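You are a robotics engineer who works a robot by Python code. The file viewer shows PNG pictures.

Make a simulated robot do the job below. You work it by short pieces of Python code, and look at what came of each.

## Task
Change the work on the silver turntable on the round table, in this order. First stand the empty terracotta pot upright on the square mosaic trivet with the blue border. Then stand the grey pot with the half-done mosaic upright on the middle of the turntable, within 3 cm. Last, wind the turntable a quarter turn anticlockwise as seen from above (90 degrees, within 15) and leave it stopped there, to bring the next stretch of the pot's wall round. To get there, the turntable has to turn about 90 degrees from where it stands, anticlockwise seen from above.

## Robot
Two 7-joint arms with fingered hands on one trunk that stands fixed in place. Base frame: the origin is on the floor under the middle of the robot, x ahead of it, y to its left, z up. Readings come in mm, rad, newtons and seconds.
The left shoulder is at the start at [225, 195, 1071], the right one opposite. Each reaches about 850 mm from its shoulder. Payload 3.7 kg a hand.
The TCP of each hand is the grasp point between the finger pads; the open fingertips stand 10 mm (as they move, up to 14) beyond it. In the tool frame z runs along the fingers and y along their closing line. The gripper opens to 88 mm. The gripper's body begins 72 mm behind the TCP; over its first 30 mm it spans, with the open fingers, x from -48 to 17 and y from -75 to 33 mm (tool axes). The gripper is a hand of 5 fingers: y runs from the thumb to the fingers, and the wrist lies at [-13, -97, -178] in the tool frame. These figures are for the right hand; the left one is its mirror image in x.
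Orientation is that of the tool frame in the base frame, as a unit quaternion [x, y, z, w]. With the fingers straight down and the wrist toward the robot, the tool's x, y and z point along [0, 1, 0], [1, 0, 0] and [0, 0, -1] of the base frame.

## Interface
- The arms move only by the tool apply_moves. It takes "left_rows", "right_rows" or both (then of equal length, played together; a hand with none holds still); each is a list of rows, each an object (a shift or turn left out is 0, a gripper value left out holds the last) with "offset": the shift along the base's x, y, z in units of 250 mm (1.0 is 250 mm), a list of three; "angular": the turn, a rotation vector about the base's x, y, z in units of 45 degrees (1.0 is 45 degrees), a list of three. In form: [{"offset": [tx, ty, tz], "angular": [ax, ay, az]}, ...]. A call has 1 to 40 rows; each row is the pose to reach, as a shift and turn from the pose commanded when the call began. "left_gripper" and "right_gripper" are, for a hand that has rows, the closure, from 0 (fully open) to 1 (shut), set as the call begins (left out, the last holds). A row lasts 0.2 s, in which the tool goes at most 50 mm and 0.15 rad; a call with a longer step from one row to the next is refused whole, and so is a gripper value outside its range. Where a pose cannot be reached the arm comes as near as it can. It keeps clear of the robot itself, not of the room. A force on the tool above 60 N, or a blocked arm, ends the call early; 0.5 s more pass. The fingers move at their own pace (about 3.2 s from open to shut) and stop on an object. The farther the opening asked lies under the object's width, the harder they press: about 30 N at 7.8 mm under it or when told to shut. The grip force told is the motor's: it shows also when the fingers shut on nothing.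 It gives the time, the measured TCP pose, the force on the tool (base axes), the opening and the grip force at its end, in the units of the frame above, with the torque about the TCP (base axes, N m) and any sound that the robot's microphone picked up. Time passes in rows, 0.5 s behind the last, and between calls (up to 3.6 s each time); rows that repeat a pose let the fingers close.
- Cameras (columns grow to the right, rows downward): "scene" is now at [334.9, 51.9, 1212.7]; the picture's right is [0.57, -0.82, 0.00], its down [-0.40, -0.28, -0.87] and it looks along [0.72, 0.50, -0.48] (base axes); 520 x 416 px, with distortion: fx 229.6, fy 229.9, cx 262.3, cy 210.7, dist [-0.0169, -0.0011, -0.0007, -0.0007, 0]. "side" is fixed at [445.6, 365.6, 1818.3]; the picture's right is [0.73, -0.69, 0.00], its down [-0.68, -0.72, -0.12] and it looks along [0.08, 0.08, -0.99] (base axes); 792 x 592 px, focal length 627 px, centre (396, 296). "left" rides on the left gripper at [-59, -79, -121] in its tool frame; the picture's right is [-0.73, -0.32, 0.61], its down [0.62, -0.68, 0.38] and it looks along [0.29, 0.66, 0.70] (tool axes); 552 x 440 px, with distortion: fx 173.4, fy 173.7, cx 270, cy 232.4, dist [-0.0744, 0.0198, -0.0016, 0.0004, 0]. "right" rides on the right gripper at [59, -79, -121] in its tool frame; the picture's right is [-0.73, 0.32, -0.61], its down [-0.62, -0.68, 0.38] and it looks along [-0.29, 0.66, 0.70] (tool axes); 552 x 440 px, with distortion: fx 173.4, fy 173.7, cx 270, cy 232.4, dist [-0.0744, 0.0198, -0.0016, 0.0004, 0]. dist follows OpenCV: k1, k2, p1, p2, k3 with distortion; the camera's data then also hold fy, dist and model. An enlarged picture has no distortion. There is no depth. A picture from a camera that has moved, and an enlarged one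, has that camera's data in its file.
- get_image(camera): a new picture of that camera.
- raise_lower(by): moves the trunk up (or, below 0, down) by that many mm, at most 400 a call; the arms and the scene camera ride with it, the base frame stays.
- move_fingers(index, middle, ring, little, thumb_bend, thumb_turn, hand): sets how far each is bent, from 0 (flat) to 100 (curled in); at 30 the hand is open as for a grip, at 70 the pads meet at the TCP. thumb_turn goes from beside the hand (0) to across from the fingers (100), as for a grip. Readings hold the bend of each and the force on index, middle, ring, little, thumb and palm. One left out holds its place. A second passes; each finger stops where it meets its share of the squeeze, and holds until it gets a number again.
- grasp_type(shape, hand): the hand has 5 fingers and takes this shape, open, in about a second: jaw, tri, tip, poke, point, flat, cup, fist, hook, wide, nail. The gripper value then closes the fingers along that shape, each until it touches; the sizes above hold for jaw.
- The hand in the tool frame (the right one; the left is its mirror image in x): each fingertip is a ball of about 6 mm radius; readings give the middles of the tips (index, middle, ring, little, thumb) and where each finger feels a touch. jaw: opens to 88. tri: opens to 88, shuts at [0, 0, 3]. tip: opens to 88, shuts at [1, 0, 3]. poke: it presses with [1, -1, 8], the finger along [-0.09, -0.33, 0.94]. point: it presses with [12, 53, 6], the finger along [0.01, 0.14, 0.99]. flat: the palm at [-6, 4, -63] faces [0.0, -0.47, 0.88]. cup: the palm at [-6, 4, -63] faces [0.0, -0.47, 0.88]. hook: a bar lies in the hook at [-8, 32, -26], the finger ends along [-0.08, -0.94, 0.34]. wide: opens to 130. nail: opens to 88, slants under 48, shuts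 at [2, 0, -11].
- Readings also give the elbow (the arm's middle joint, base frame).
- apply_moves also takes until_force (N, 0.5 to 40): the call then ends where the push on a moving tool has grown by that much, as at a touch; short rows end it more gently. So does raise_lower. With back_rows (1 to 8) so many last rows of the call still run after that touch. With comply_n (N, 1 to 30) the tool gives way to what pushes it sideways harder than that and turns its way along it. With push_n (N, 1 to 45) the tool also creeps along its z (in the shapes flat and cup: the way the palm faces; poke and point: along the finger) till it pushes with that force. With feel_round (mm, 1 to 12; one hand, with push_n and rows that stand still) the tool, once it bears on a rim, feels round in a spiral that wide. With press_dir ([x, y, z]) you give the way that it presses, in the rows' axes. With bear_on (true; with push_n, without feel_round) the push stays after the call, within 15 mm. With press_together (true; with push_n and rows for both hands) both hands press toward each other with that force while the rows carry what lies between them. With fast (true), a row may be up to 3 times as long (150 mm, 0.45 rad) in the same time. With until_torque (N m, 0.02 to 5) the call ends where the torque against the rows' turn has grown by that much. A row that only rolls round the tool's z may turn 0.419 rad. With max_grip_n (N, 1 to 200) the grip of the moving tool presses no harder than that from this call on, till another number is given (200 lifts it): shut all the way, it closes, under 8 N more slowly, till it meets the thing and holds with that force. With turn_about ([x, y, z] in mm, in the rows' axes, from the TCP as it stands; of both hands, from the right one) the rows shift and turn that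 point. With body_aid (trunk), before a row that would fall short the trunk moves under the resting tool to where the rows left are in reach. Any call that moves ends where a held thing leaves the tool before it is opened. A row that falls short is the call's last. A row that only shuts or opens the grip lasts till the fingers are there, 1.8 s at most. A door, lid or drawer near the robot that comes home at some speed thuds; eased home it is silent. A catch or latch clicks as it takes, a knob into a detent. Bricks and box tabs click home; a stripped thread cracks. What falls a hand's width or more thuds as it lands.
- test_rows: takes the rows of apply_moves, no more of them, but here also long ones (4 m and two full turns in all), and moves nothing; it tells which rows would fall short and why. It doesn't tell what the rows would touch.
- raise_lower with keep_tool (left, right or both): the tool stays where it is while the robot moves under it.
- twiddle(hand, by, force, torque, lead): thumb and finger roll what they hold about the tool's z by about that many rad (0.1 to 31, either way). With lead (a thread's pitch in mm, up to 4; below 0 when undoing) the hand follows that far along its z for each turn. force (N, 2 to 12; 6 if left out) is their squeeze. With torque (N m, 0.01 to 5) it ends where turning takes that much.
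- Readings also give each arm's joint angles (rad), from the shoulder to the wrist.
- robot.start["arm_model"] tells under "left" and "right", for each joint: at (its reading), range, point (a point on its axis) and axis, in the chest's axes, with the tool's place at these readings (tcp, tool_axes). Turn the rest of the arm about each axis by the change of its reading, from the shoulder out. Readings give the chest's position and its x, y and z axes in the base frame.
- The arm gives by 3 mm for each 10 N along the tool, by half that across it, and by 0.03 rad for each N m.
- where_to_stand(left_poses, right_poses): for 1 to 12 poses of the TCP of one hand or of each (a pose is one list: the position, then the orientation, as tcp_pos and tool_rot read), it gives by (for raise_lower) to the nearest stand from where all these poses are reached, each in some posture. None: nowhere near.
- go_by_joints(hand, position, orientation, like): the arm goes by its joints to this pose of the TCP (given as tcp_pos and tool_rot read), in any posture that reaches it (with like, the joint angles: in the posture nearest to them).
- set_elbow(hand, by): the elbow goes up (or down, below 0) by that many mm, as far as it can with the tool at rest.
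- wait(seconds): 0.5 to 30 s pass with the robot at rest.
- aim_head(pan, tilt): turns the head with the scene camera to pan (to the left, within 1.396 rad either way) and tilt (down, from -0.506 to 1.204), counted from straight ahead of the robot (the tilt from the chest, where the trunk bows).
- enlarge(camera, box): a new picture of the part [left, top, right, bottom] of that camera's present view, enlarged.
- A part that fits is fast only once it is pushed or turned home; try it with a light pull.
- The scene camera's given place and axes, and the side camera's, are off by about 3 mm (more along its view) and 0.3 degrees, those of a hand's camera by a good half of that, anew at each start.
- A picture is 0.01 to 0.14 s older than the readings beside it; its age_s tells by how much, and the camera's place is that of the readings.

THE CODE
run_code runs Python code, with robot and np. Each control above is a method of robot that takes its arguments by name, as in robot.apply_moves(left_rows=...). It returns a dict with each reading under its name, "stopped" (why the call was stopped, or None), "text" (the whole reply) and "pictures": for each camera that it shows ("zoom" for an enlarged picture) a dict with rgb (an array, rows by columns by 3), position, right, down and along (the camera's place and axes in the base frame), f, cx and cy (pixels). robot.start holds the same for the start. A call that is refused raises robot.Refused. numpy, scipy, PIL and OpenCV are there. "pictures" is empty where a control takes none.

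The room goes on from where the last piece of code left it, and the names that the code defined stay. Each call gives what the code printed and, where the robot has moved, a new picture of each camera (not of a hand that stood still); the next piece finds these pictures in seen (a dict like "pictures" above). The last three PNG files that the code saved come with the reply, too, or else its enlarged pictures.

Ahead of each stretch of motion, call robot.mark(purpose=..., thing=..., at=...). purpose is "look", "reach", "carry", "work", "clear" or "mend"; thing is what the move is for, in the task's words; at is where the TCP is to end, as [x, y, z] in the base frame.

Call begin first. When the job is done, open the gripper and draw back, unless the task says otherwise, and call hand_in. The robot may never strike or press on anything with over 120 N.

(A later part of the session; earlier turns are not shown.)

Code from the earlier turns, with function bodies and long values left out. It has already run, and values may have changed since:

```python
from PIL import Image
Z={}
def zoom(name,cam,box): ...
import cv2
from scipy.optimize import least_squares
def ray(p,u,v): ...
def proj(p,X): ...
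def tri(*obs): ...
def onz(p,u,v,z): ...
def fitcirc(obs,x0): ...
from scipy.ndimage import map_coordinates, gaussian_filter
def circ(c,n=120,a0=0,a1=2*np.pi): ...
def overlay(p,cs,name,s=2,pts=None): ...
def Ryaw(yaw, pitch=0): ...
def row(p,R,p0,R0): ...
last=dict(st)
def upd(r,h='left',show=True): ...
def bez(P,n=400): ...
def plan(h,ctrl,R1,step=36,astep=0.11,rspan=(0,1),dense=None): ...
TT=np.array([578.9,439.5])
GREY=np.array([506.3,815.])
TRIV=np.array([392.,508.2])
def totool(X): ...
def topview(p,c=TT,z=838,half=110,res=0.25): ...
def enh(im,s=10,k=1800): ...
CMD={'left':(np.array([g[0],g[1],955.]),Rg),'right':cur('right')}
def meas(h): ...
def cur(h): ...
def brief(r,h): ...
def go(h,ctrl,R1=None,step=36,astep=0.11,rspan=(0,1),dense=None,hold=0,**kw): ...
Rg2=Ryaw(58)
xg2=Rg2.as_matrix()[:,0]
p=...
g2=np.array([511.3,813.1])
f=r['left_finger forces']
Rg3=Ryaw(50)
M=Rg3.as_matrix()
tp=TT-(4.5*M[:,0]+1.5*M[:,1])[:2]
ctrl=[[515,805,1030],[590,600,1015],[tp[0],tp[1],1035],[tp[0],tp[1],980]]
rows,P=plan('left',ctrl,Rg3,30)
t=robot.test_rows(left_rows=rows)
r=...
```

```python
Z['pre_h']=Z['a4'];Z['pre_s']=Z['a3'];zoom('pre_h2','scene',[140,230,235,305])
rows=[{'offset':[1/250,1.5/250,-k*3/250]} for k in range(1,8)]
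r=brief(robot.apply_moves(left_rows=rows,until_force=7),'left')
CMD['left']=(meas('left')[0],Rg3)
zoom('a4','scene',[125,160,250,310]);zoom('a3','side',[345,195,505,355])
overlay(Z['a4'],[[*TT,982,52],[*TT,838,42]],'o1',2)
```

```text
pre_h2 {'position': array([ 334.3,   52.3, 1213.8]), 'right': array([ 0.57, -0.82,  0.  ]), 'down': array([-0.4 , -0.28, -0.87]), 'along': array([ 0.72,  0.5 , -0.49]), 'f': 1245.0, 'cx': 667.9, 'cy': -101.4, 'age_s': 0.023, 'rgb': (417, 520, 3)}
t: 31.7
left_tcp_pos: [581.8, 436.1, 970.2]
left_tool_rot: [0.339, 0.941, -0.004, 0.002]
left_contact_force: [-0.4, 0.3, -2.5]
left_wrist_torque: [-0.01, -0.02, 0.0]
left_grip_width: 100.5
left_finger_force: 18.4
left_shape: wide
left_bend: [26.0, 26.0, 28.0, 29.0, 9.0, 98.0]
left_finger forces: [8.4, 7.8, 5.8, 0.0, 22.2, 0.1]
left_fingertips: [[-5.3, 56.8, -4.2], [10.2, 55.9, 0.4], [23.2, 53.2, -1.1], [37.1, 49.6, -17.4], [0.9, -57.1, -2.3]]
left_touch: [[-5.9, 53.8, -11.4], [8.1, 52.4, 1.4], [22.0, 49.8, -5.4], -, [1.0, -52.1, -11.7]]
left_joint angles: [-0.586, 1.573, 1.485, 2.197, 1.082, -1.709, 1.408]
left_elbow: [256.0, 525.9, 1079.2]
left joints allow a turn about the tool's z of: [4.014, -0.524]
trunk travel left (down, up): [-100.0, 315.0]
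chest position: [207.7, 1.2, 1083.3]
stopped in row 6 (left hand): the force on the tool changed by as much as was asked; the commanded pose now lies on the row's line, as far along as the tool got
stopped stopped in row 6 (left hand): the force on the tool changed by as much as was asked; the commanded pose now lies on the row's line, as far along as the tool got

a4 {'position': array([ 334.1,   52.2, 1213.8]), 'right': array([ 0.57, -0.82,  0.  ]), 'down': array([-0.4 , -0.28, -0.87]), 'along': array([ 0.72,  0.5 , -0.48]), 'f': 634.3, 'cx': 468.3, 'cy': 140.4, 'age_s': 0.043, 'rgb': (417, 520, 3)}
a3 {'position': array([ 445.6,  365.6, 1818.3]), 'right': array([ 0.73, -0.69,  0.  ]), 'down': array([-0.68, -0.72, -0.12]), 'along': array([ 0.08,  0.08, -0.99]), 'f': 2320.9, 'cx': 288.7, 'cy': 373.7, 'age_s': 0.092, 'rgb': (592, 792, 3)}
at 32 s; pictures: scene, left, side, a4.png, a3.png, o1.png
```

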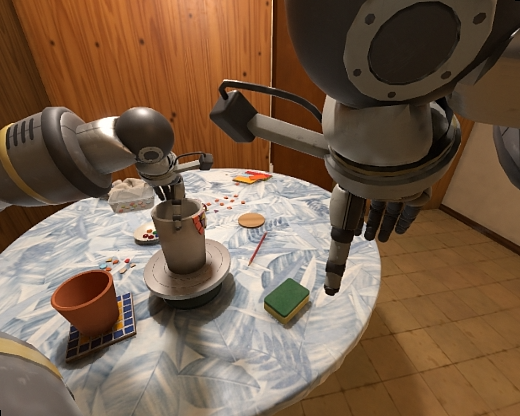

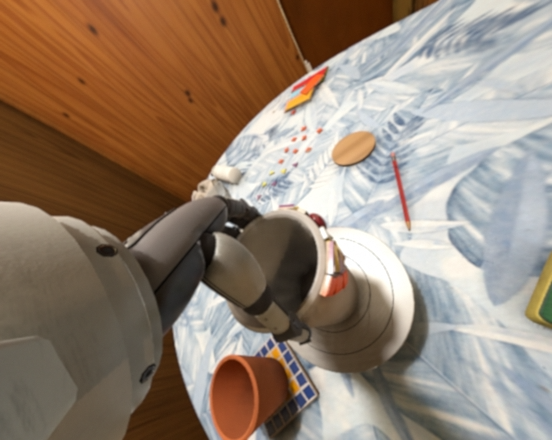

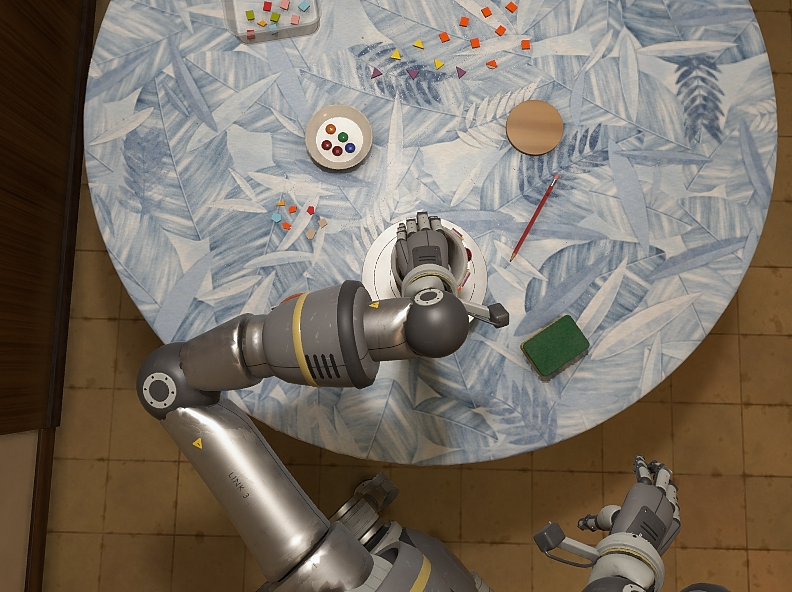

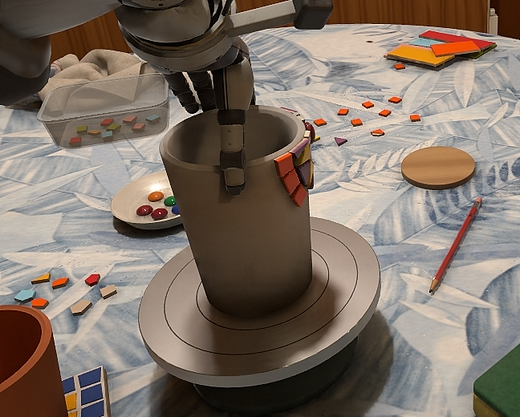

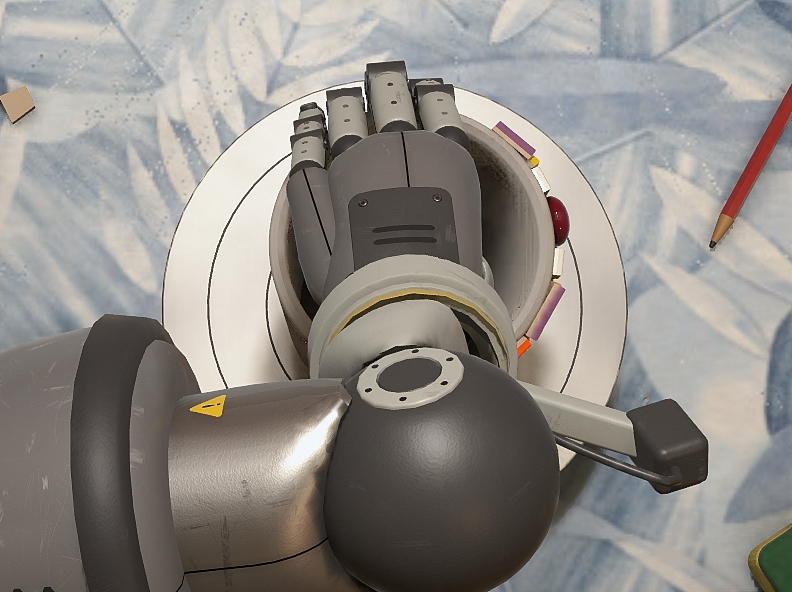

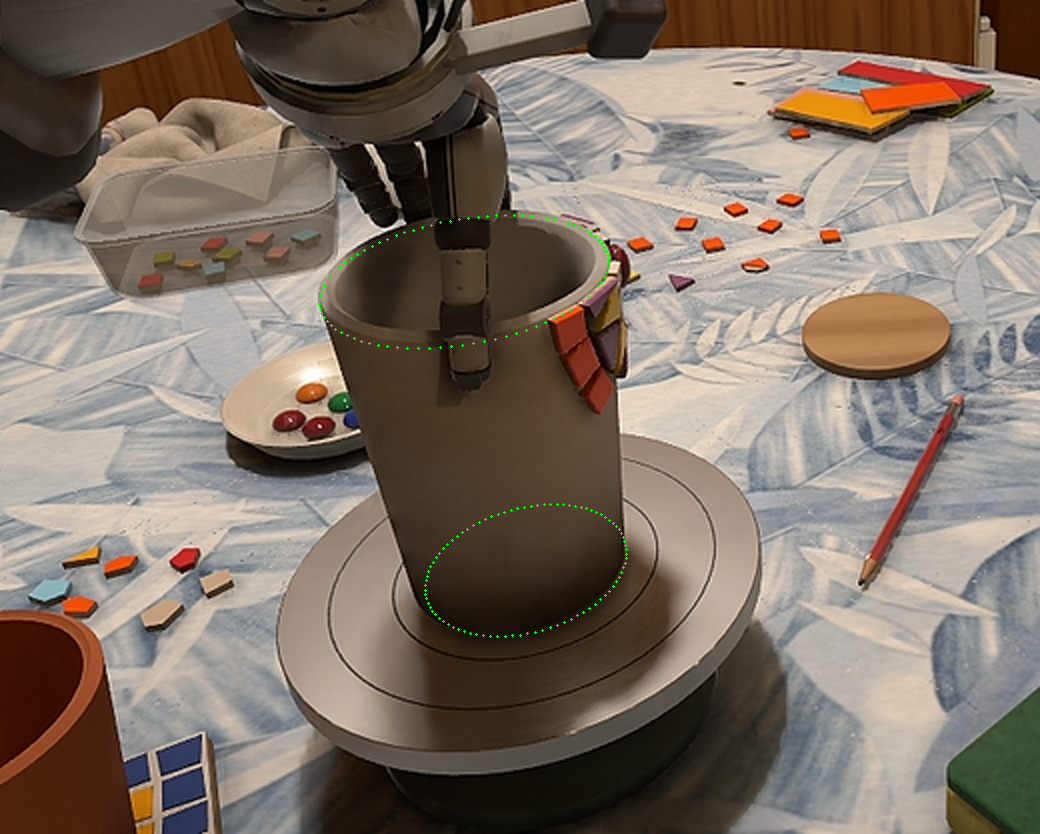

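```python
TIP={'left':np.array([-12,53,6.]),'right':np.array([12,53,6.])}
def pose_at(h,az,yaw,z=838,r=84,pitch=0):
    R=Ryaw(yaw,pitch);a=np.radians(az)
    tip=np.array([TT[0]+r*np.cos(a),TT[1]+r*np.sin(a),z]);return tip-R.apply(TIP[h]),R
for h,a0,y0,y1,pt in [('left',200,45,60,0),('left',200,45,75,0),('left',195,40,55,0),('left',200,50,50,0),('left',200,45,60,10),('right',210,55,90,0)]:
    p0,R0=cur(h)
    way=[(p0+[0,0,40],R0)] if h=='left' else []
    way+=[pose_at(h,a0,y0,1000,pitch=pt),pose_at(h,a0,y0,pitch=pt)]+[pose_at(h,a0+90*k/6,y0+(y1-y0)*k/6,pitch=pt) for k in range(1,7)]+[pose_at(h,a0+90,y1,880,120,pitch=pt)]
    t=robot.test_rows(**{h+'_rows':[row(p,R,p0,R0) for p,R in way]});print(h,a0,y0,y1,pt,t['text'],'\n')
```

```text
left 200 45 60 0 left hand would fall short: row 2, 3, 4, 5, 6, 7, 8 (row 2: joint 4 at its end (1 is at the shoulder); short by 32.0 mm and 0.017 rad; another posture of the arm reaches the last pose; with body_aid the robot looks for a place from which the rows are in reach)
left fingertips at the last pose, as now bent (base frame): [[616.0, 335.0, 889.0], [603.0, 341.0, 885.0], [590.0, 345.0, 887.0], [576.0, 349.0, 902.0], [554.0, 239.0, 888.0]] 

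left 200 45 75 0 left hand would fall short: row 2, 3, 4, 5, 6, 7, 8 (row 2: joint 4 at its end (1 is at the shoulder); short by 32.0 mm and 0.017 rad; another posture of the arm reaches the last pose; with body_aid the robot looks for a place from which the rows are in reach)
left fingertips at the last pose, as now bent (base frame): [[614.0, 333.0, 889.0], [600.0, 336.0, 885.0], [586.0, 337.0, 887.0], [572.0, 336.0, 902.0], [579.0, 225.0, 888.0]] 

left 195 40 55 0 left hand would fall short: row 2, 3, 4, 5, 6, 7, 8, 9, 10 (row 2: joint 4 at its end (1 is at the shoulder); short by 28.0 mm and 0.035 rad; another posture of the arm reaches the last pose; with body_aid the robot looks for a place from which the rows are in reach)
left fingertips at the last pose, as now bent (base frame): [[607.0, 332.0, 889.0], [594.0, 340.0, 885.0], [582.0, 345.0, 887.0], [568.0, 349.0, 902.0], [537.0, 242.0, 888.0]] 

left 200 50 50 0 left hand would fall short: row 2, 3, 4, 5, 6, 7, 8 (row 2: joint 4 at its end (1 is at the shoulder); short by 31.0 mm and 0.0 rad; another posture of the arm reaches the last pose; with body_aid the robot looks for a place from which the rows are in reach)
left fingertips at the last pose, as now bent (base frame): [[618.0, 335.0, 889.0], [605.0, 344.0, 885.0], [593.0, 350.0, 887.0], [580.0, 356.0, 902.0], [540.0, 252.0, 888.0]] 

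left 200 45 60 10 left hand would fall short: row 2, 3, 4, 5, 6, 7, 8, 9, 10 (row 2: joint 4 at its end (1 is at the shoulder); short by 58.0 mm and 0.087 rad; another posture of the arm reaches the last pose; with body_aid the robot looks for a place from which the rows are in reach)
left fingertips at the last pose, as now bent (base frame): [[615.0, 333.0, 889.0], [602.0, 341.0, 885.0], [589.0, 344.0, 886.0], [574.0, 345.0, 901.0], [554.0, 239.0, 869.0]] 

right 210 55 90 0 right hand would fall short: row 2, 3, 7, 8, 9 (row 2: the arm would meet the robot's body; short by 130.0 mm and 0.0 rad; another posture of the arm reaches the last pose; with body_aid the robot looks for a place from which the rows are in reach)
right fingertips at the last pose, as now bent (base frame): [[646.0, 330.0, 883.0], [660.0, 331.0, 882.0], [674.0, 331.0, 885.0], [687.0, 329.0, 901.0], [651.0, 231.0, 884.0]]
at 32 s; pictures: scene, side
```

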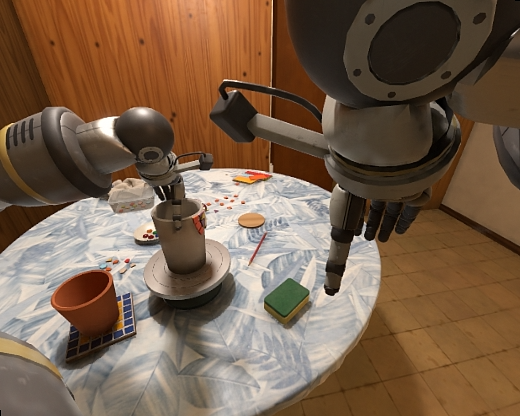

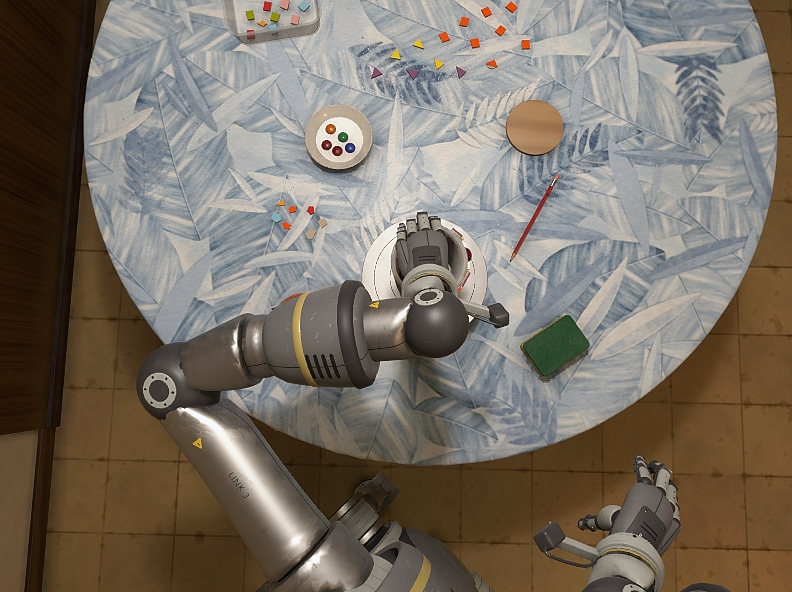

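```python
for h,a0,y0,y1,pt in [('left',48,-55,-50,0),('left',45,-65,-50,0)]:
    p0,R0=cur(h)
    way=[(p0+[0,0,40],R0)]
    way+=[pose_at(h,a0,y0,1000,pitch=pt),pose_at(h,a0,y0,pitch=pt)]+[pose_at(h,a0+100*k/6,y0+(y1-y0)*k/6,pitch=pt) for k in range(1,7)]+[pose_at(h,a0+90,y1,1000,160,pitch=pt)]
    t=robot.test_rows(**{h+'_rows':[row(p,R,p0,R0) for p,R in way]});print(h,a0,y0,y1,pt,t['text'],'\n')
    print([w[0].round(0) for w in way])
```

```text
left 48 -55 -50 0 every row is in reach
left fingertips at the last pose, as now bent (base frame): [[469.0, 549.0, 1009.0], [479.0, 560.0, 1005.0], [487.0, 570.0, 1007.0], [496.0, 582.0, 1022.0], [400.0, 640.0, 1008.0]] 

[array([ 582.,  436., 1010.]), array([ 615.,  552., 1006.]), array([615., 552., 844.]), array([594., 565., 844.]), array([570., 572., 844.]), array([544., 572., 844.]), array([520., 565., 844.]), array([499., 551., 844.]), array([483., 532., 844.]), array([ 435.,  595., 1006.])]
left 45 -65 -50 0 every row is in reach
left fingertips at the last pose, as now bent (base frame): [[474.0, 555.0, 1009.0], [485.0, 566.0, 1005.0], [493.0, 576.0, 1007.0], [501.0, 588.0, 1022.0], [405.0, 646.0, 1008.0]] 

[array([ 582.,  436., 1010.]), array([ 627.,  552., 1006.]), array([627., 552., 844.]), array([605., 566., 844.]), array([580., 574., 844.]), array([553., 574., 844.]), array([527., 568., 844.]), array([504., 555., 844.]), array([485., 536., 844.]), array([ 441.,  601., 1006.])]
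at 32 s; pictures: scene, side
```

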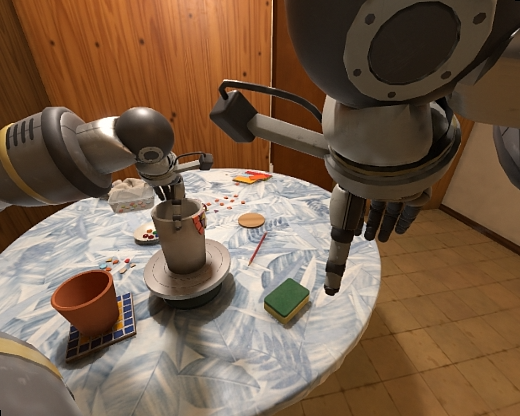

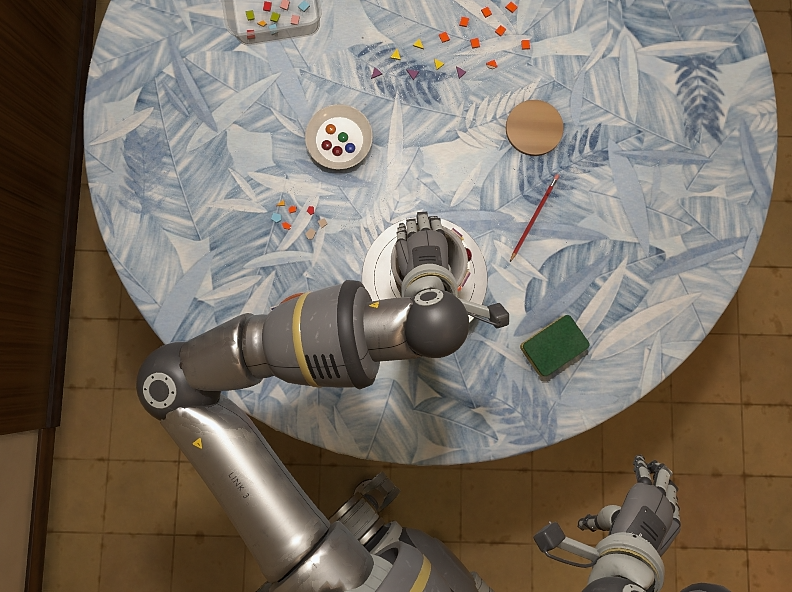

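```python
Z['set_s']=Z['a3']
p=cur('left')[0]
robot.mark(purpose='clear',thing='grey pot with the half-done mosaic',at=[float(p[0]),float(p[1]),float(p[2])])
r=brief(robot.apply_moves(left_rows=[{}],left_gripper=0),'left')
A0=46;Y0=-60
ps,Rs=pose_at('left',A0,Y0)
if r['left_grip_width']>122:
    robot.mark(purpose='reach',thing='silver turntable',at=[float(v) for v in ps])
    ctrl=[[p[0],p[1],1035],[p[0],p[1]+10,1030],[ps[0],ps[1],1035],[ps[0],ps[1],1000]]
    rows,P=plan('left',ctrl,Rs,36,0.148,rspan=(0.12,1))
    # rise first, then an even turn while the hand crosses over
    n=19;t=np.arange(1,n+1)/n;u=0.5-0.5*np.cos(np.pi*t);u=0.6*t+0.4*u
    C=bez([p]+ctrl);s=np.r_[0,np.cumsum(np.linalg.norm(np.diff(C,axis=0),axis=1))]
    P=np.stack([np.interp(u*s[-1],s,C[:,i]) for i in range(3)],1)
    w=np.cumsum([0,0,0,.35,.75]+[1]*12+[.75,.35]);w/=w[-1]
    rv=(Rs*cur('left')[1].inv()).as_rotvec()
    rows=[{'offset':((q-p)/250).tolist(),'angular':(rv*k/(np.pi/4)).tolist()} for q,k in zip(P,w)]
    print(np.c_[P.round(0),w*110])
    t=robot.test_rows(left_rows=rows);print(t['text'])
    if 'every row is in reach' in t['text']:
        r=brief(robot.apply_moves(left_rows=rows),'left');CMD['left']=(P[-1],Rs)
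        if not r['stopped']: r=brief(robot.grasp_type(shape='point',hand='left'),'left')
zoom('t0_h','scene',[125,160,250,310]);zoom('t0_l','left',[180,100,460,380]);zoom('t0_s','side',[345,195,505,355])
```

```text
t: 33.2
left_tcp_pos: [582.5, 435.9, 969.2]
left_tool_rot: [0.339, 0.941, -0.004, 0.001]
left_contact_force: [0.0, -0.3, -0.6]
left_mean force: [-0.67, -0.17, -0.57]
left_wrist_torque: [0.02, -0.01, -0.01]
left_grip_width: 129.9
left_finger_force: 0.0
left_shape: wide
left_bend: [14.0, 15.0, 12.0, 0.0, 0.0, 100.0]
left_finger forces: [0.0, 0.0, 0.1, 0.0, 0.1, 0.0]
left_fingertips: [[-4.7, 70.1, -12.6], [9.4, 70.9, -11.3], [22.8, 70.8, -13.0], [38.0, 64.3, -29.6], [0.2, -71.3, -12.6]]
left_joint angles: [-0.586, 1.574, 1.484, 2.197, 1.08, -1.707, 1.41]
left_elbow: [256.0, 525.9, 1079.2]
left joints allow a turn about the tool's z of: [4.014, -0.524]
trunk travel left (down, up): [-100.0, 315.0]
chest position: [207.8, -0.6, 1082.9]
stopped None

[[ 582.    436.    976.      0.  ]
 [ 582.    436.    983.      0.  ]
 [ 582.    437.    991.      0.  ]
 [ 582.    438.    999.      2.71]
 [ 583.    441.   1008.      8.52]
 [ 585.    447.   1016.     16.27]
 [ 587.    455.   1022.     24.01]
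 [ 590.    465.   1025.     31.76]
 [ 594.    475.   1027.     39.51]
 [ 597.    486.   1027.     47.25]
 [ 601.    496.   1027.     55.  ]
 [ 605.    506.   1026.     62.75]
 [ 608.    516.   1024.     70.49]
 [ 611.    525.   1022.     78.24]
 [ 614.    534.   1019.     85.99]
 [ 617.    541.   1016.     93.73]
 [ 619.    547.   1011.    101.48]
 [ 621.    551.   1006.    107.29]
 [ 621.    552.   1000.    110.  ]]
every row is in reach
left fingertips at the last pose, as now bent (base frame): [[652.0, 490.0, 1012.0], [665.0, 496.0, 1011.0], [677.0, 503.0, 1014.0], [687.0, 517.0, 1030.0], [586.0, 614.0, 1013.0]]
t: 37.4
left_tcp_pos: [621.7, 553.0, 999.9]
left_tool_rot: [0.966, 0.26, -0.003, 0.002]
left_contact_force: [-0.2, 0.3, -0.4]
left_wrist_torque: [0.01, -0.03, 0.0]
left_grip_width: 129.9
left_finger_force: 0.1
left_shape: wide
left_bend: [13.0, 15.0, 12.0, 0.0, 0.0, 100.0]
left_finger forces: [0.1, 0.0, 0.1, 0.1, 0.0, 0.0]
left_fingertips: [[-4.7, 70.1, -12.6], [9.4, 70.9, -11.3], [22.8, 70.8, -13.0], [38.7, 66.3, -33.1], [0.2, -71.3, -12.6]]
left_joint angles: [-0.595, 1.772, 1.494, 1.038, 2.138, -1.672, -1.271]
left_elbow: [315.0, 514.7, 1102.0]
left joints allow a turn about the tool's z of: [0.524, -4.363]
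trunk travel left (down, up): [-100.0, 315.0]
chest position: [208.1, 0.6, 1084.2]
stopped None

t: 39.0
left_tcp_pos: [621.7, 552.9, 1000.3]
left_tool_rot: [0.966, 0.26, -0.004, 0.001]
left_contact_force: [-0.2, -0.8, -0.1]
left_wrist_torque: [0.0, -0.01, 0.0]
left_grip_width: 0.0
left_finger_force: 0.1
left_shape: point
left_bend: [26.0, 96.0, 96.0, 95.0, 97.0, 58.0]
left_finger forces: [0.1, 0.0, 0.0, 0.1, 0.0, 0.1]
left_fingertips: [[-11.4, 56.1, -1.5], [7.9, -7.5, -43.0], [20.8, -9.0, -48.2], [31.3, -9.0, -49.8], [-15.6, 27.9, -23.4]]
left_joint angles: [-0.593, 1.77, 1.494, 1.04, 2.136, -1.672, -1.267]
left_elbow: [314.9, 515.2, 1103.3]
trunk travel left (down, up): [-100.0, 315.0]
chest position: [208.0, 0.6, 1084.2]
stopped None

t0_h {'position': array([ 333.3,   51.9, 1214.6]), 'right': array([ 0.57, -0.82,  0.  ]), 'down': array([-0.4 , -0.28, -0.87]), 'along': array([ 0.72,  0.5 , -0.48]), 'f': 634.3, 'cx': 468.3, 'cy': 140.4, 'age_s': 0.025, 'rgb': (417, 520, 3)}
t0_l {'position': array([ 530.9,  591.8, 1120.2]), 'right': array([-0.79, -0.09, -0.6 ]), 'down': array([ 0.2 ,  0.9 , -0.39]), 'along': array([ 0.58, -0.43, -0.7 ]), 'f': 256.2, 'cx': 196.2, 'cy': 207.9, 'age_s': 0.043, 'rgb': (443, 552, 3)}
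t0_s {'position': array([ 445.6,  365.6, 1818.3]), 'right': array([ 0.73, -0.69,  0.  ]), 'down': array([-0.68, -0.72, -0.12]), 'along': array([ 0.08,  0.08, -0.99]), 'f': 2320.9, 'cx': 288.7, 'cy': 373.7, 'age_s': 0.041, 'rgb': (592, 792, 3)}
at 39 s; pictures: scene, left, side, t0_h.png, t0_l.png, t0_s.png
```

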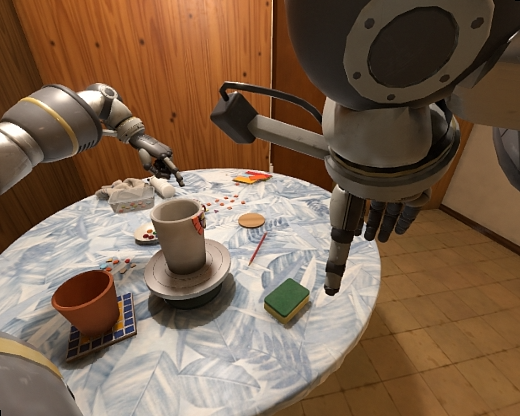

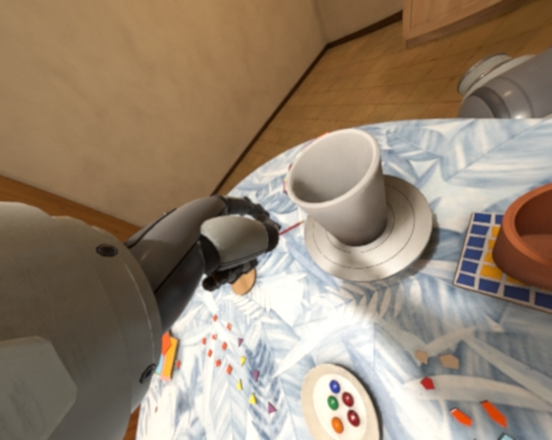

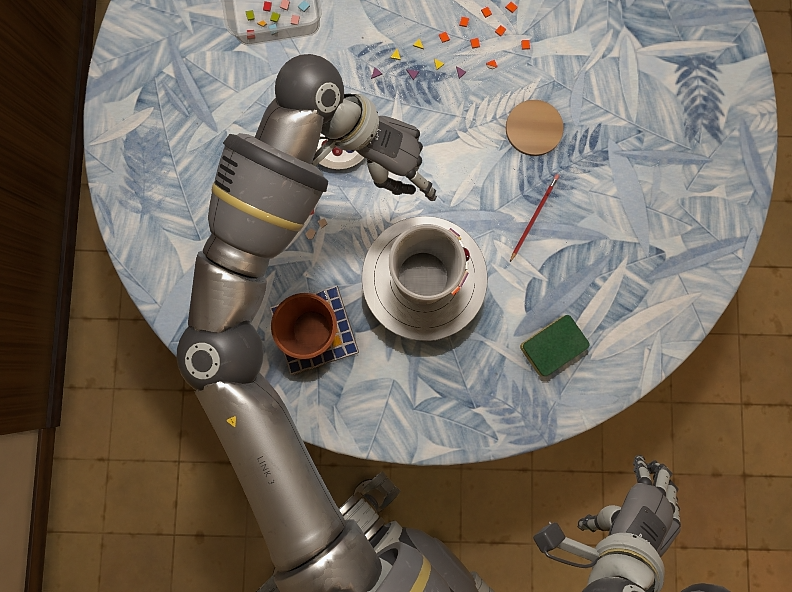

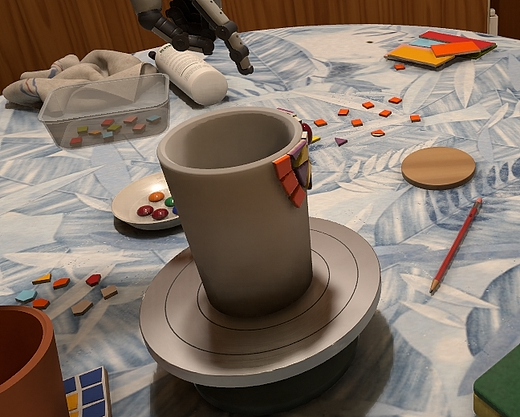

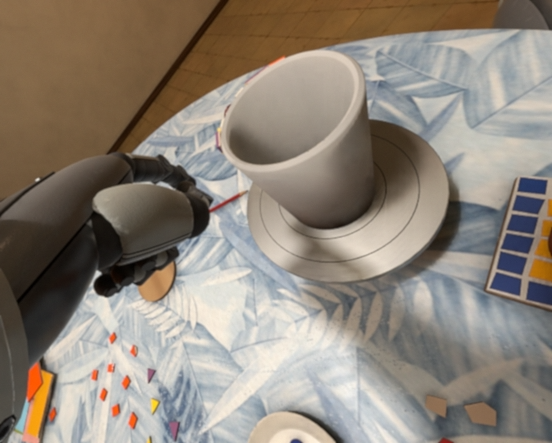

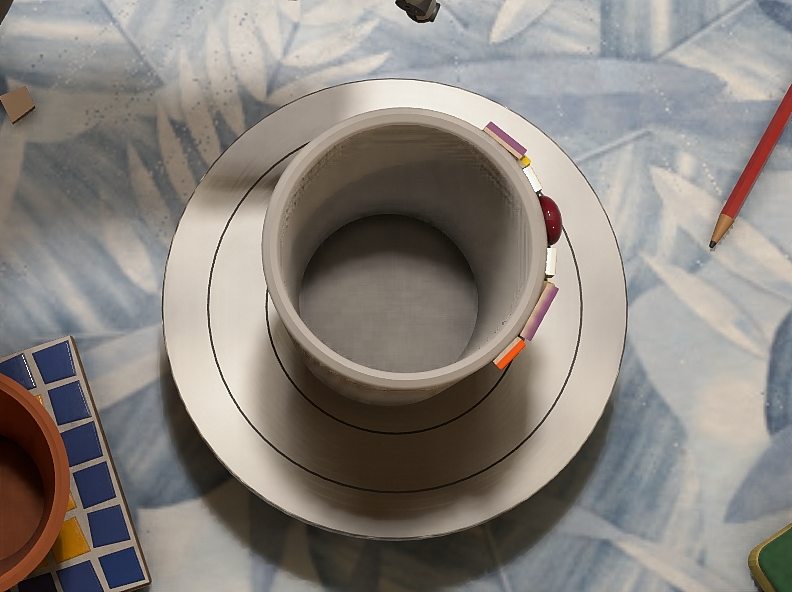

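```python
zoom('t0_h2','scene',[140,230,235,305])
def rimfit(p,pts,z):
    Q=np.array([onz(p,u,v,z)[:2] for u,v in pts])
    s=least_squares(lambda x:np.linalg.norm(Q-x[:2],axis=1)-x[2],[*Q.mean(0),50]);return s.x
c0=rimfit(Z['t0_s'],[(262,249),(405,107),(405,390),(547,249)],982);print('pot',c0,c0[:2]-TT)
def azs(p,pts,z=978):
    return [float(np.degrees(np.arctan2(*(onz(p,u,v,z)[:2]-TT)[::-1])).round(1)) for u,v in pts]
az0=azs(Z['t0_s'],[(506,139),(551,219),(540,312),(510,354)]);print(az0)
ims=[enh(topview(Z[k]),s=5,k=3000)[400:880,200:880] for k in ['ref_h','pre_h2','t0_h2','tt_empty_h']]
Image.fromarray(np.vstack([np.hstack(ims[:2]),np.hstack(ims[2:])])).save('e1.png')
ims=[enh(topview(Z[k]),s=5,k=3000)[400:880,200:880] for k in ['s_tt','t0_s','tt_empty_s','ref_l']]
Image.fromarray(np.vstack([np.hstack(ims[:2]),np.hstack(ims[2:])])).save('e2.png')
```

```text
t0_h2 {'position': array([ 333.3,   51.9, 1214.6]), 'right': array([ 0.57, -0.82,  0.  ]), 'down': array([-0.4 , -0.28, -0.87]), 'along': array([ 0.72,  0.5 , -0.48]), 'f': 1245.0, 'cx': 667.9, 'cy': -101.4, 'age_s': 0.025, 'rgb': (417, 520, 3)}
pot [576.1  441.68  52.2 ] [-2.8   2.18]
[6.5, -31.3, -70.6, -91.7]
at 39 s; pictures: t0_h2.png, e1.png, e2.png
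```

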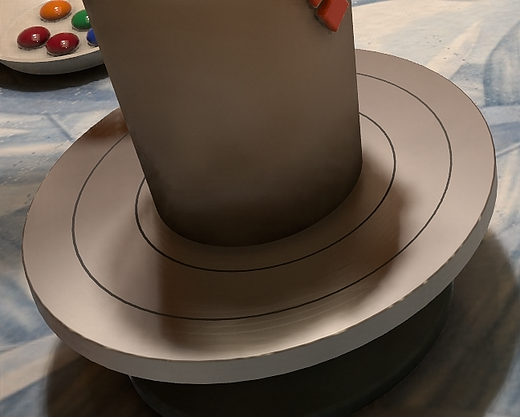

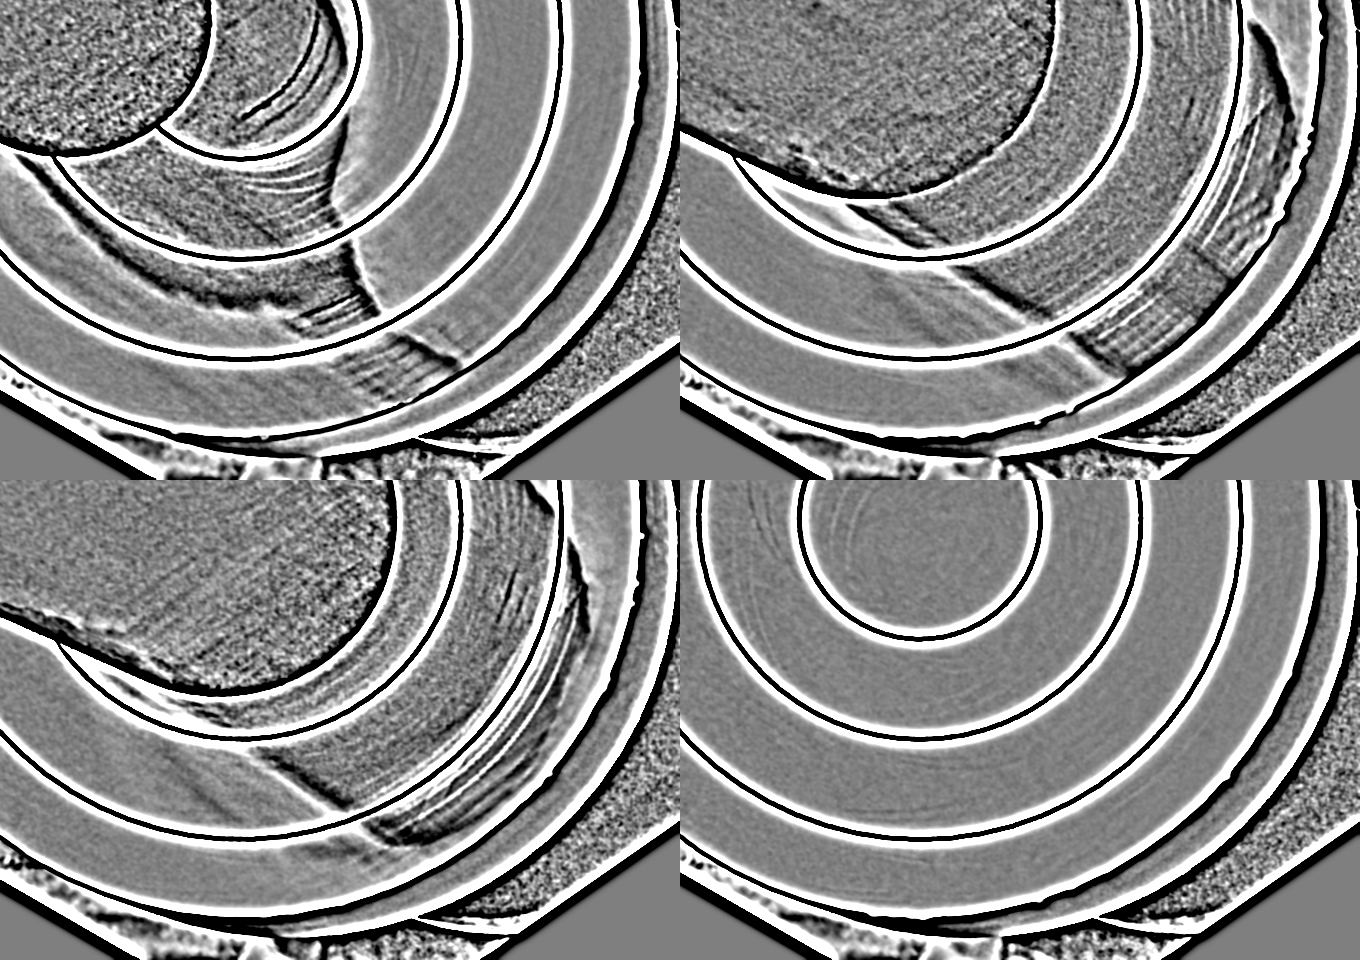

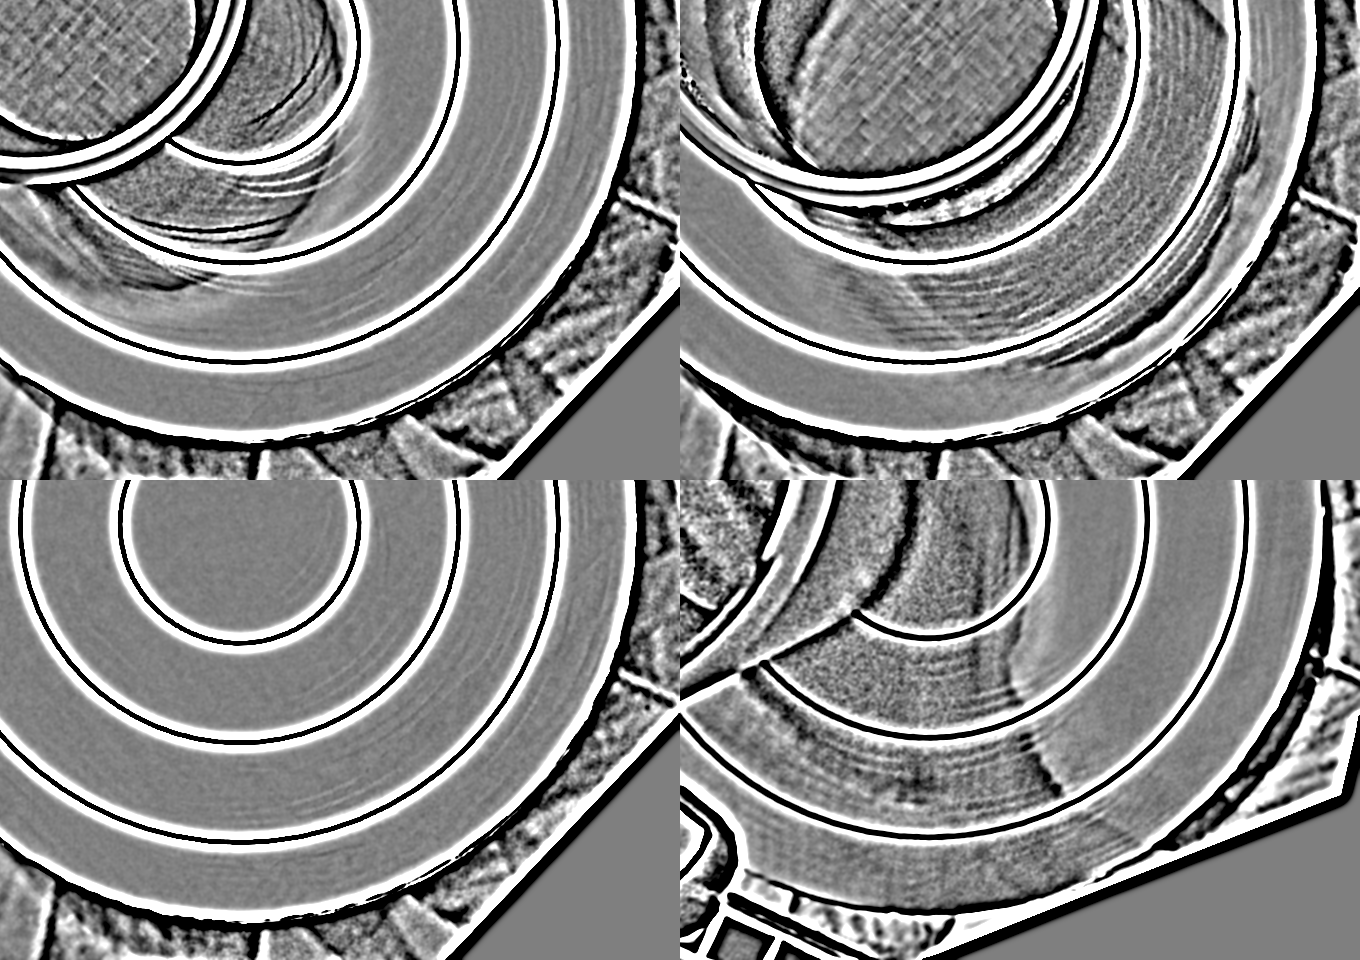

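```python
def polar(p,a0=150,a1=330,r0=90,r1=108,da=0.125,dr=0.2,z=838):
    a=np.radians(np.arange(a0,a1,da));r=np.arange(r0,r1,dr)
    X=TT[0]+r[:,None]*np.cos(a);Y=TT[1]+r[:,None]*np.sin(a)
    uv=proj(p,np.stack([X.ravel(),Y.ravel(),np.full(X.size,z)],1)).reshape(*X.shape,2).astype(np.float32)
    return cv2.remap(np.ascontiguousarray(p['rgb']),uv[...,0],uv[...,1],cv2.INTER_CUBIC)
def hp(im):
    g=np.log(im.astype(float).mean(2)+8);return gaussian_filter(g,(1,2))-gaussian_filter(g,(1,14))
ks=['h_tt','ref_h','tt_empty_h','pre_h2','t0_h2','s_tt','tt_empty_s','t0_s']
Image.fromarray(np.vstack([polar(Z[k]) for k in ks])).save('e1.png')
Image.fromarray(np.vstack([np.clip(128+1500*hp(polar(Z[k])),0,255).astype(np.uint8) for k in ks])).save('e2.png')
```

```text
at 39 s; pictures: e1.png, e2.png
```

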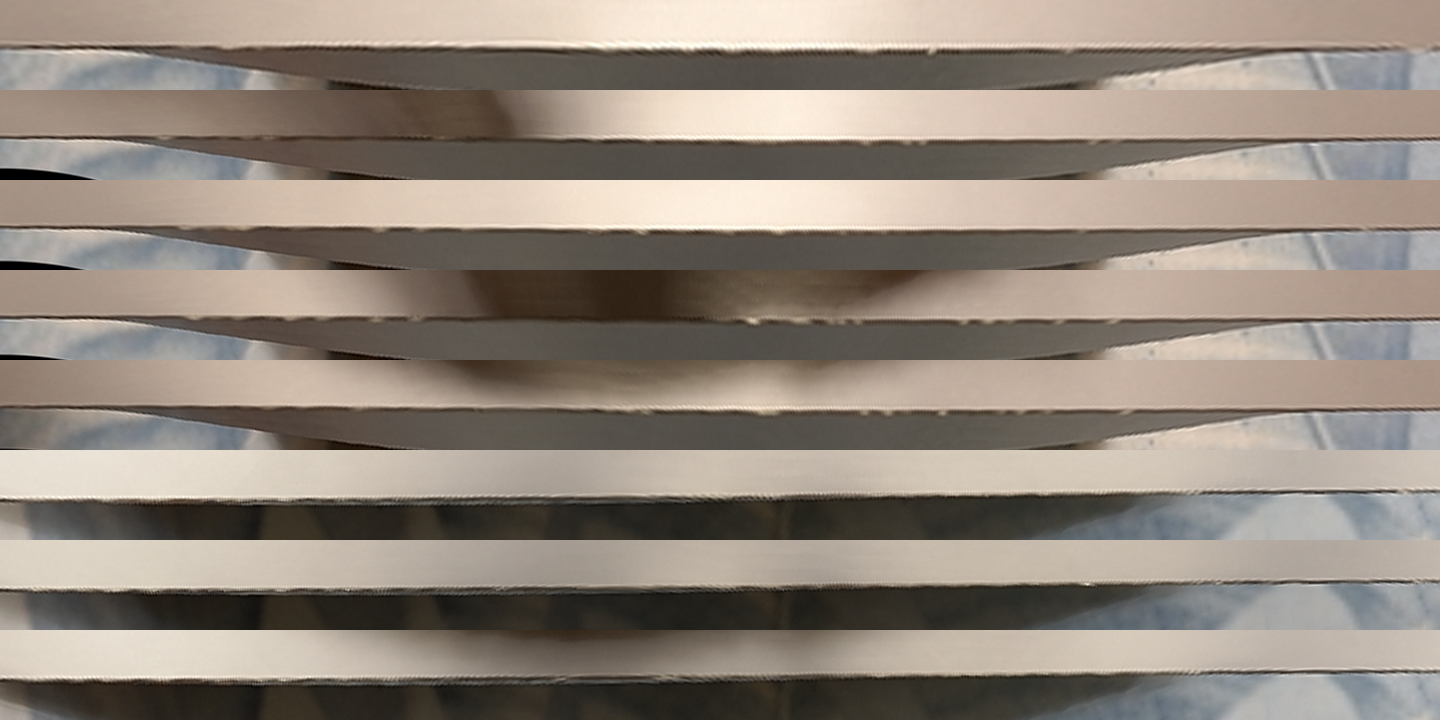

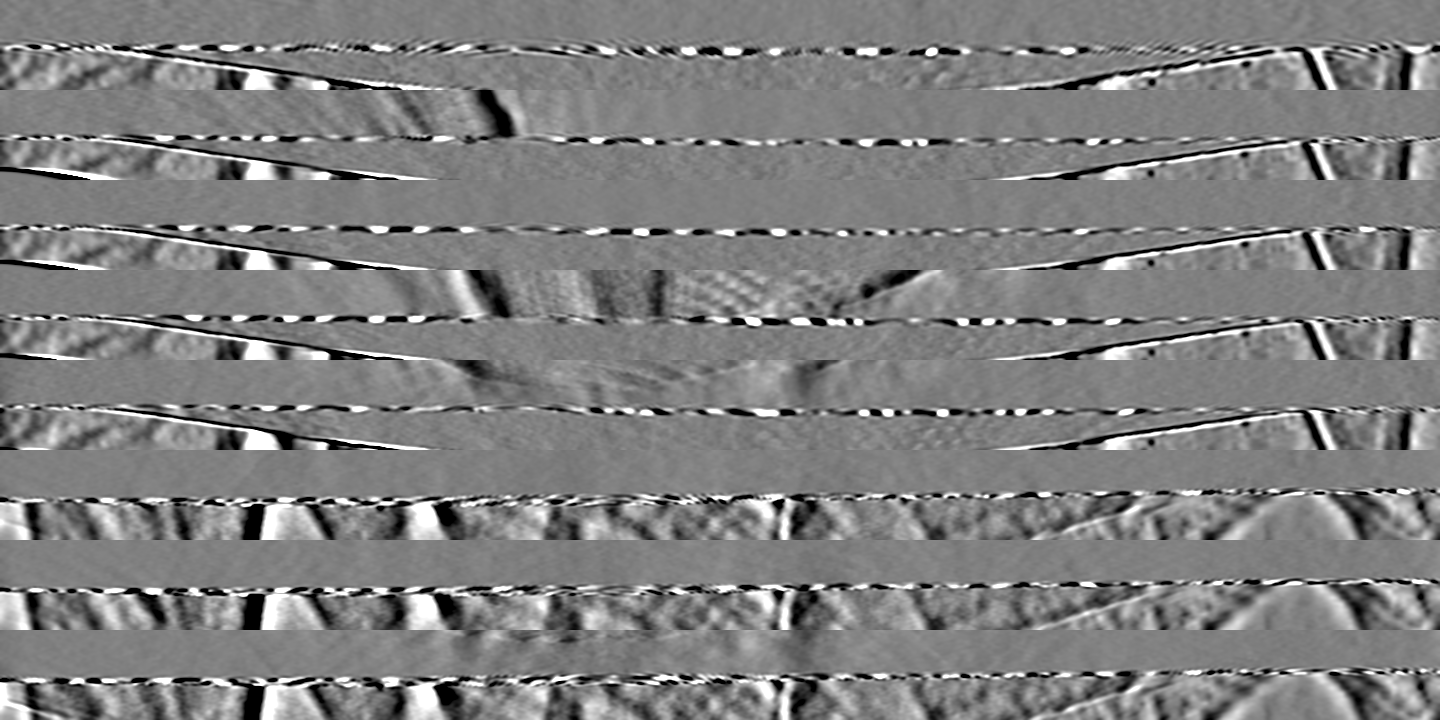

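```python
from scipy.ndimage import gaussian_filter1d
def feat(p):
    im=polar(p,0,360,10,97,0.25,0.2);g=np.log(im.astype(float).mean(2)+8)
    r=np.arange(10,97,0.2)
    # register radially on the 80 mm ring
    band=(r>76)&(r<84);gg=gaussian_filter1d(g,1,axis=0)-gaussian_filter1d(g,8,axis=0)
    pos=r[band][gg[band].argmin(0)];ok=gg[band].min(0)<-0.15;a=np.radians(np.arange(0,360,.25))
    A=np.c_[np.ones_like(a),np.cos(a),np.sin(a)]
    c=least_squares(lambda x:(A@x-pos)[ok],[80,0,0],loss='cauchy',f_scale=.2).x
    sh=(A@c-80)/0.2
    g=map_coordinates(g,[np.arange(len(r))[:,None]+sh[None],np.arange(len(a))[None]+0*r[:,None]],order=1,mode='nearest')
    d=gaussian_filter(g,(1,2),mode='wrap')-gaussian_filter(g,(3,2),mode='wrap')
    d=d/np.sqrt(gaussian_filter(d*d,(8,30),mode='wrap')+1e-7)
    m=np.ones(len(r),bool)
    for rr in (30,55,80): m&=abs(r-rr)>3
    m&=(r<94)&(r>13)
    return d*m[:,None]
F={k:feat(Z[k]) for k in ['s_tt','tt_empty_s','t0_s','ref_h','tt_empty_h','t0_h2','pre_h2']}
def cc(a,b):
    c=np.fft.irfft((np.conj(np.fft.rfft(F[a],axis=1))*np.fft.rfft(F[b],axis=1)).sum(0));c=(c-c.mean())/c.std()
    i=c.argmax();j=c.argmin();w=lambda i:(i*.25+180)%360-180
    print(a,b,'max',w(i),c[i].round(1),'min',w(j),c[j].round(1))
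for a,b in [('s_tt','tt_empty_s'),('s_tt','t0_s'),('tt_empty_s','t0_s'),('ref_h','tt_empty_h'),('ref_h','t0_h2'),('pre_h2','t0_h2'),('s_tt','tt_empty_h'),('s_tt','t0_h2')]: cc(a,b)
```

```text
s_tt tt_empty_s max 82.25 2.2 min -1.5 -3.4
s_tt t0_s max -1.25 3.3 min 150.75 -2.7
tt_empty_s t0_s max 139.5 2.8 min -13.75 -3.2
ref_h tt_empty_h max 0.25 5.9 min -15.25 -2.2
ref_h t0_h2 max -1.75 3.0 min 59.0 -3.4
pre_h2 t0_h2 max 1.5 9.5 min 93.25 -1.7
s_tt tt_empty_h max -13.0 2.9 min -98.5 -3.2
s_tt t0_h2 max -5.5 2.7 min 78.5 -2.5
at 39 s; pictures: none, as the robot has not moved
```

```python
TIP['left']=np.array([-11.4,56.1,4.5]);RR=85
ps,Rs=pose_at('left',A0,Y0,r=RR)
robot.mark(purpose='reach',thing='silver turntable',at=[float(v) for v in ps])
r=go('left',[[ps[0],ps[1],960],[ps[0],ps[1],851]],Rs,step=30)
if not r['stopped']:
    r=brief(robot.apply_moves(left_rows=[{'offset':[0,0,-k*2.5/250]} for k in range(1,8)],until_force=2.5),'left')
    CMD['left']=(np.array([ps[0],ps[1],r['left_tcp_pos'][2]]),Rs)
zoom('a4','scene',[115,160,250,310]);zoom('a2','left',[180,100,460,380]);zoom('t1_s','side',[345,195,505,355])
```

```text
t: 41.1
left_tcp_pos: [620.4, 555.7, 849.8]
left_tool_rot: [0.966, 0.26, -0.004, 0.001]
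left_contact_force: [0.6, -0.6, 0.1]
left_wrist_torque: [0.03, 0.0, 0.01]
left_grip_width: 0.0
left_finger_force: 0.0
left_shape: point
left_bend: [29.0, 100.0, 100.0, 100.0, 100.0, 87.0]
left_finger forces: [0.0, 0.0, 0.0, 0.0, 0.1, 0.1]
left_fingertips: [[-11.3, 52.3, 0.4], [8.0, -6.0, -48.3], [20.3, -8.0, -51.2], [30.8, -8.0, -56.4], [-15.2, 26.0, -21.8]]
left_joint angles: [-0.846, 1.731, 1.3, 1.086, 2.325, -1.339, -1.506]
left_elbow: [305.3, 519.8, 1070.5]
left joints allow a turn about the tool's z of: [1.571, -4.189]
trunk travel left (down, up): [-100.0, 315.0]
chest position: [208.1, 0.6, 1084.2]
stopped None

t: 42.9
left_tcp_pos: [619.8, 555.5, 839.8]
left_tool_rot: [0.965, 0.261, -0.003, 0.004]
left_contact_force: [0.0, 1.2, 0.6]
left_wrist_torque: [-0.03, -0.01, 0.02]
left_grip_width: 80.7
left_finger_force: 0.1
left_shape: point
left_bend: [29.0, 100.0, 100.0, 100.0, 100.0, 87.0]
left_finger forces: [1.2, 0.1, 0.0, 0.0, 0.0, 0.1]
left_fingertips: [[-11.7, 52.6, -0.1], [8.0, -6.0, -48.3], [20.3, -8.0, -51.2], [30.8, -8.0, -56.4], [-15.2, 26.0, -21.8]]
left_touch: [[-12.2, 52.4, 4.3], -, -, -, -]
left_joint angles: [-0.866, 1.735, 1.286, 1.082, 2.347, -1.316, -1.527]
left_elbow: [307.5, 520.9, 1070.0]
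left joints allow a turn about the tool's z of: [1.571, -4.189]
trunk travel left (down, up): [-100.0, 315.0]
chest position: [207.8, 0.5, 1084.2]
stopped in row 7 (left hand): the force on the tool changed by as much as was asked; the commanded pose now lies on the row's line, as far along as the tool got
stopped stopped in row 7 (left hand): the force on the tool changed by as much as was asked; the commanded pose now lies on the row's line, as far along as the tool got

a4 {'position': array([ 333.2,   51.9, 1214.6]), 'right': array([ 0.57, -0.82,  0.  ]), 'down': array([-0.4 , -0.28, -0.87]), 'along': array([ 0.72,  0.5 , -0.48]), 'f': 633.1, 'cx': 482.0, 'cy': 140.4, 'age_s': 0.027, 'rgb': (417, 520, 3)}
a2 {'position': array([529.4, 594.3, 960.7]), 'right': array([-0.79, -0.09, -0.6 ]), 'down': array([ 0.19,  0.9 , -0.39]), 'along': array([ 0.58, -0.43, -0.69]), 'f': 256.2, 'cx': 196.2, 'cy': 207.9, 'age_s': 0.045, 'rgb': (443, 552, 3)}
t1_s {'position': array([ 445.6,  365.6, 1818.3]), 'right': array([ 0.73, -0.69,  0.  ]), 'down': array([-0.68, -0.72, -0.12]), 'along': array([ 0.08,  0.08, -0.99]), 'f': 2320.9, 'cx': 288.7, 'cy': 373.7, 'age_s': 0.076, 'rgb': (592, 792, 3)}
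at 43 s; pictures: scene, left, side, a4.png, a2.png, t1_s.png
```

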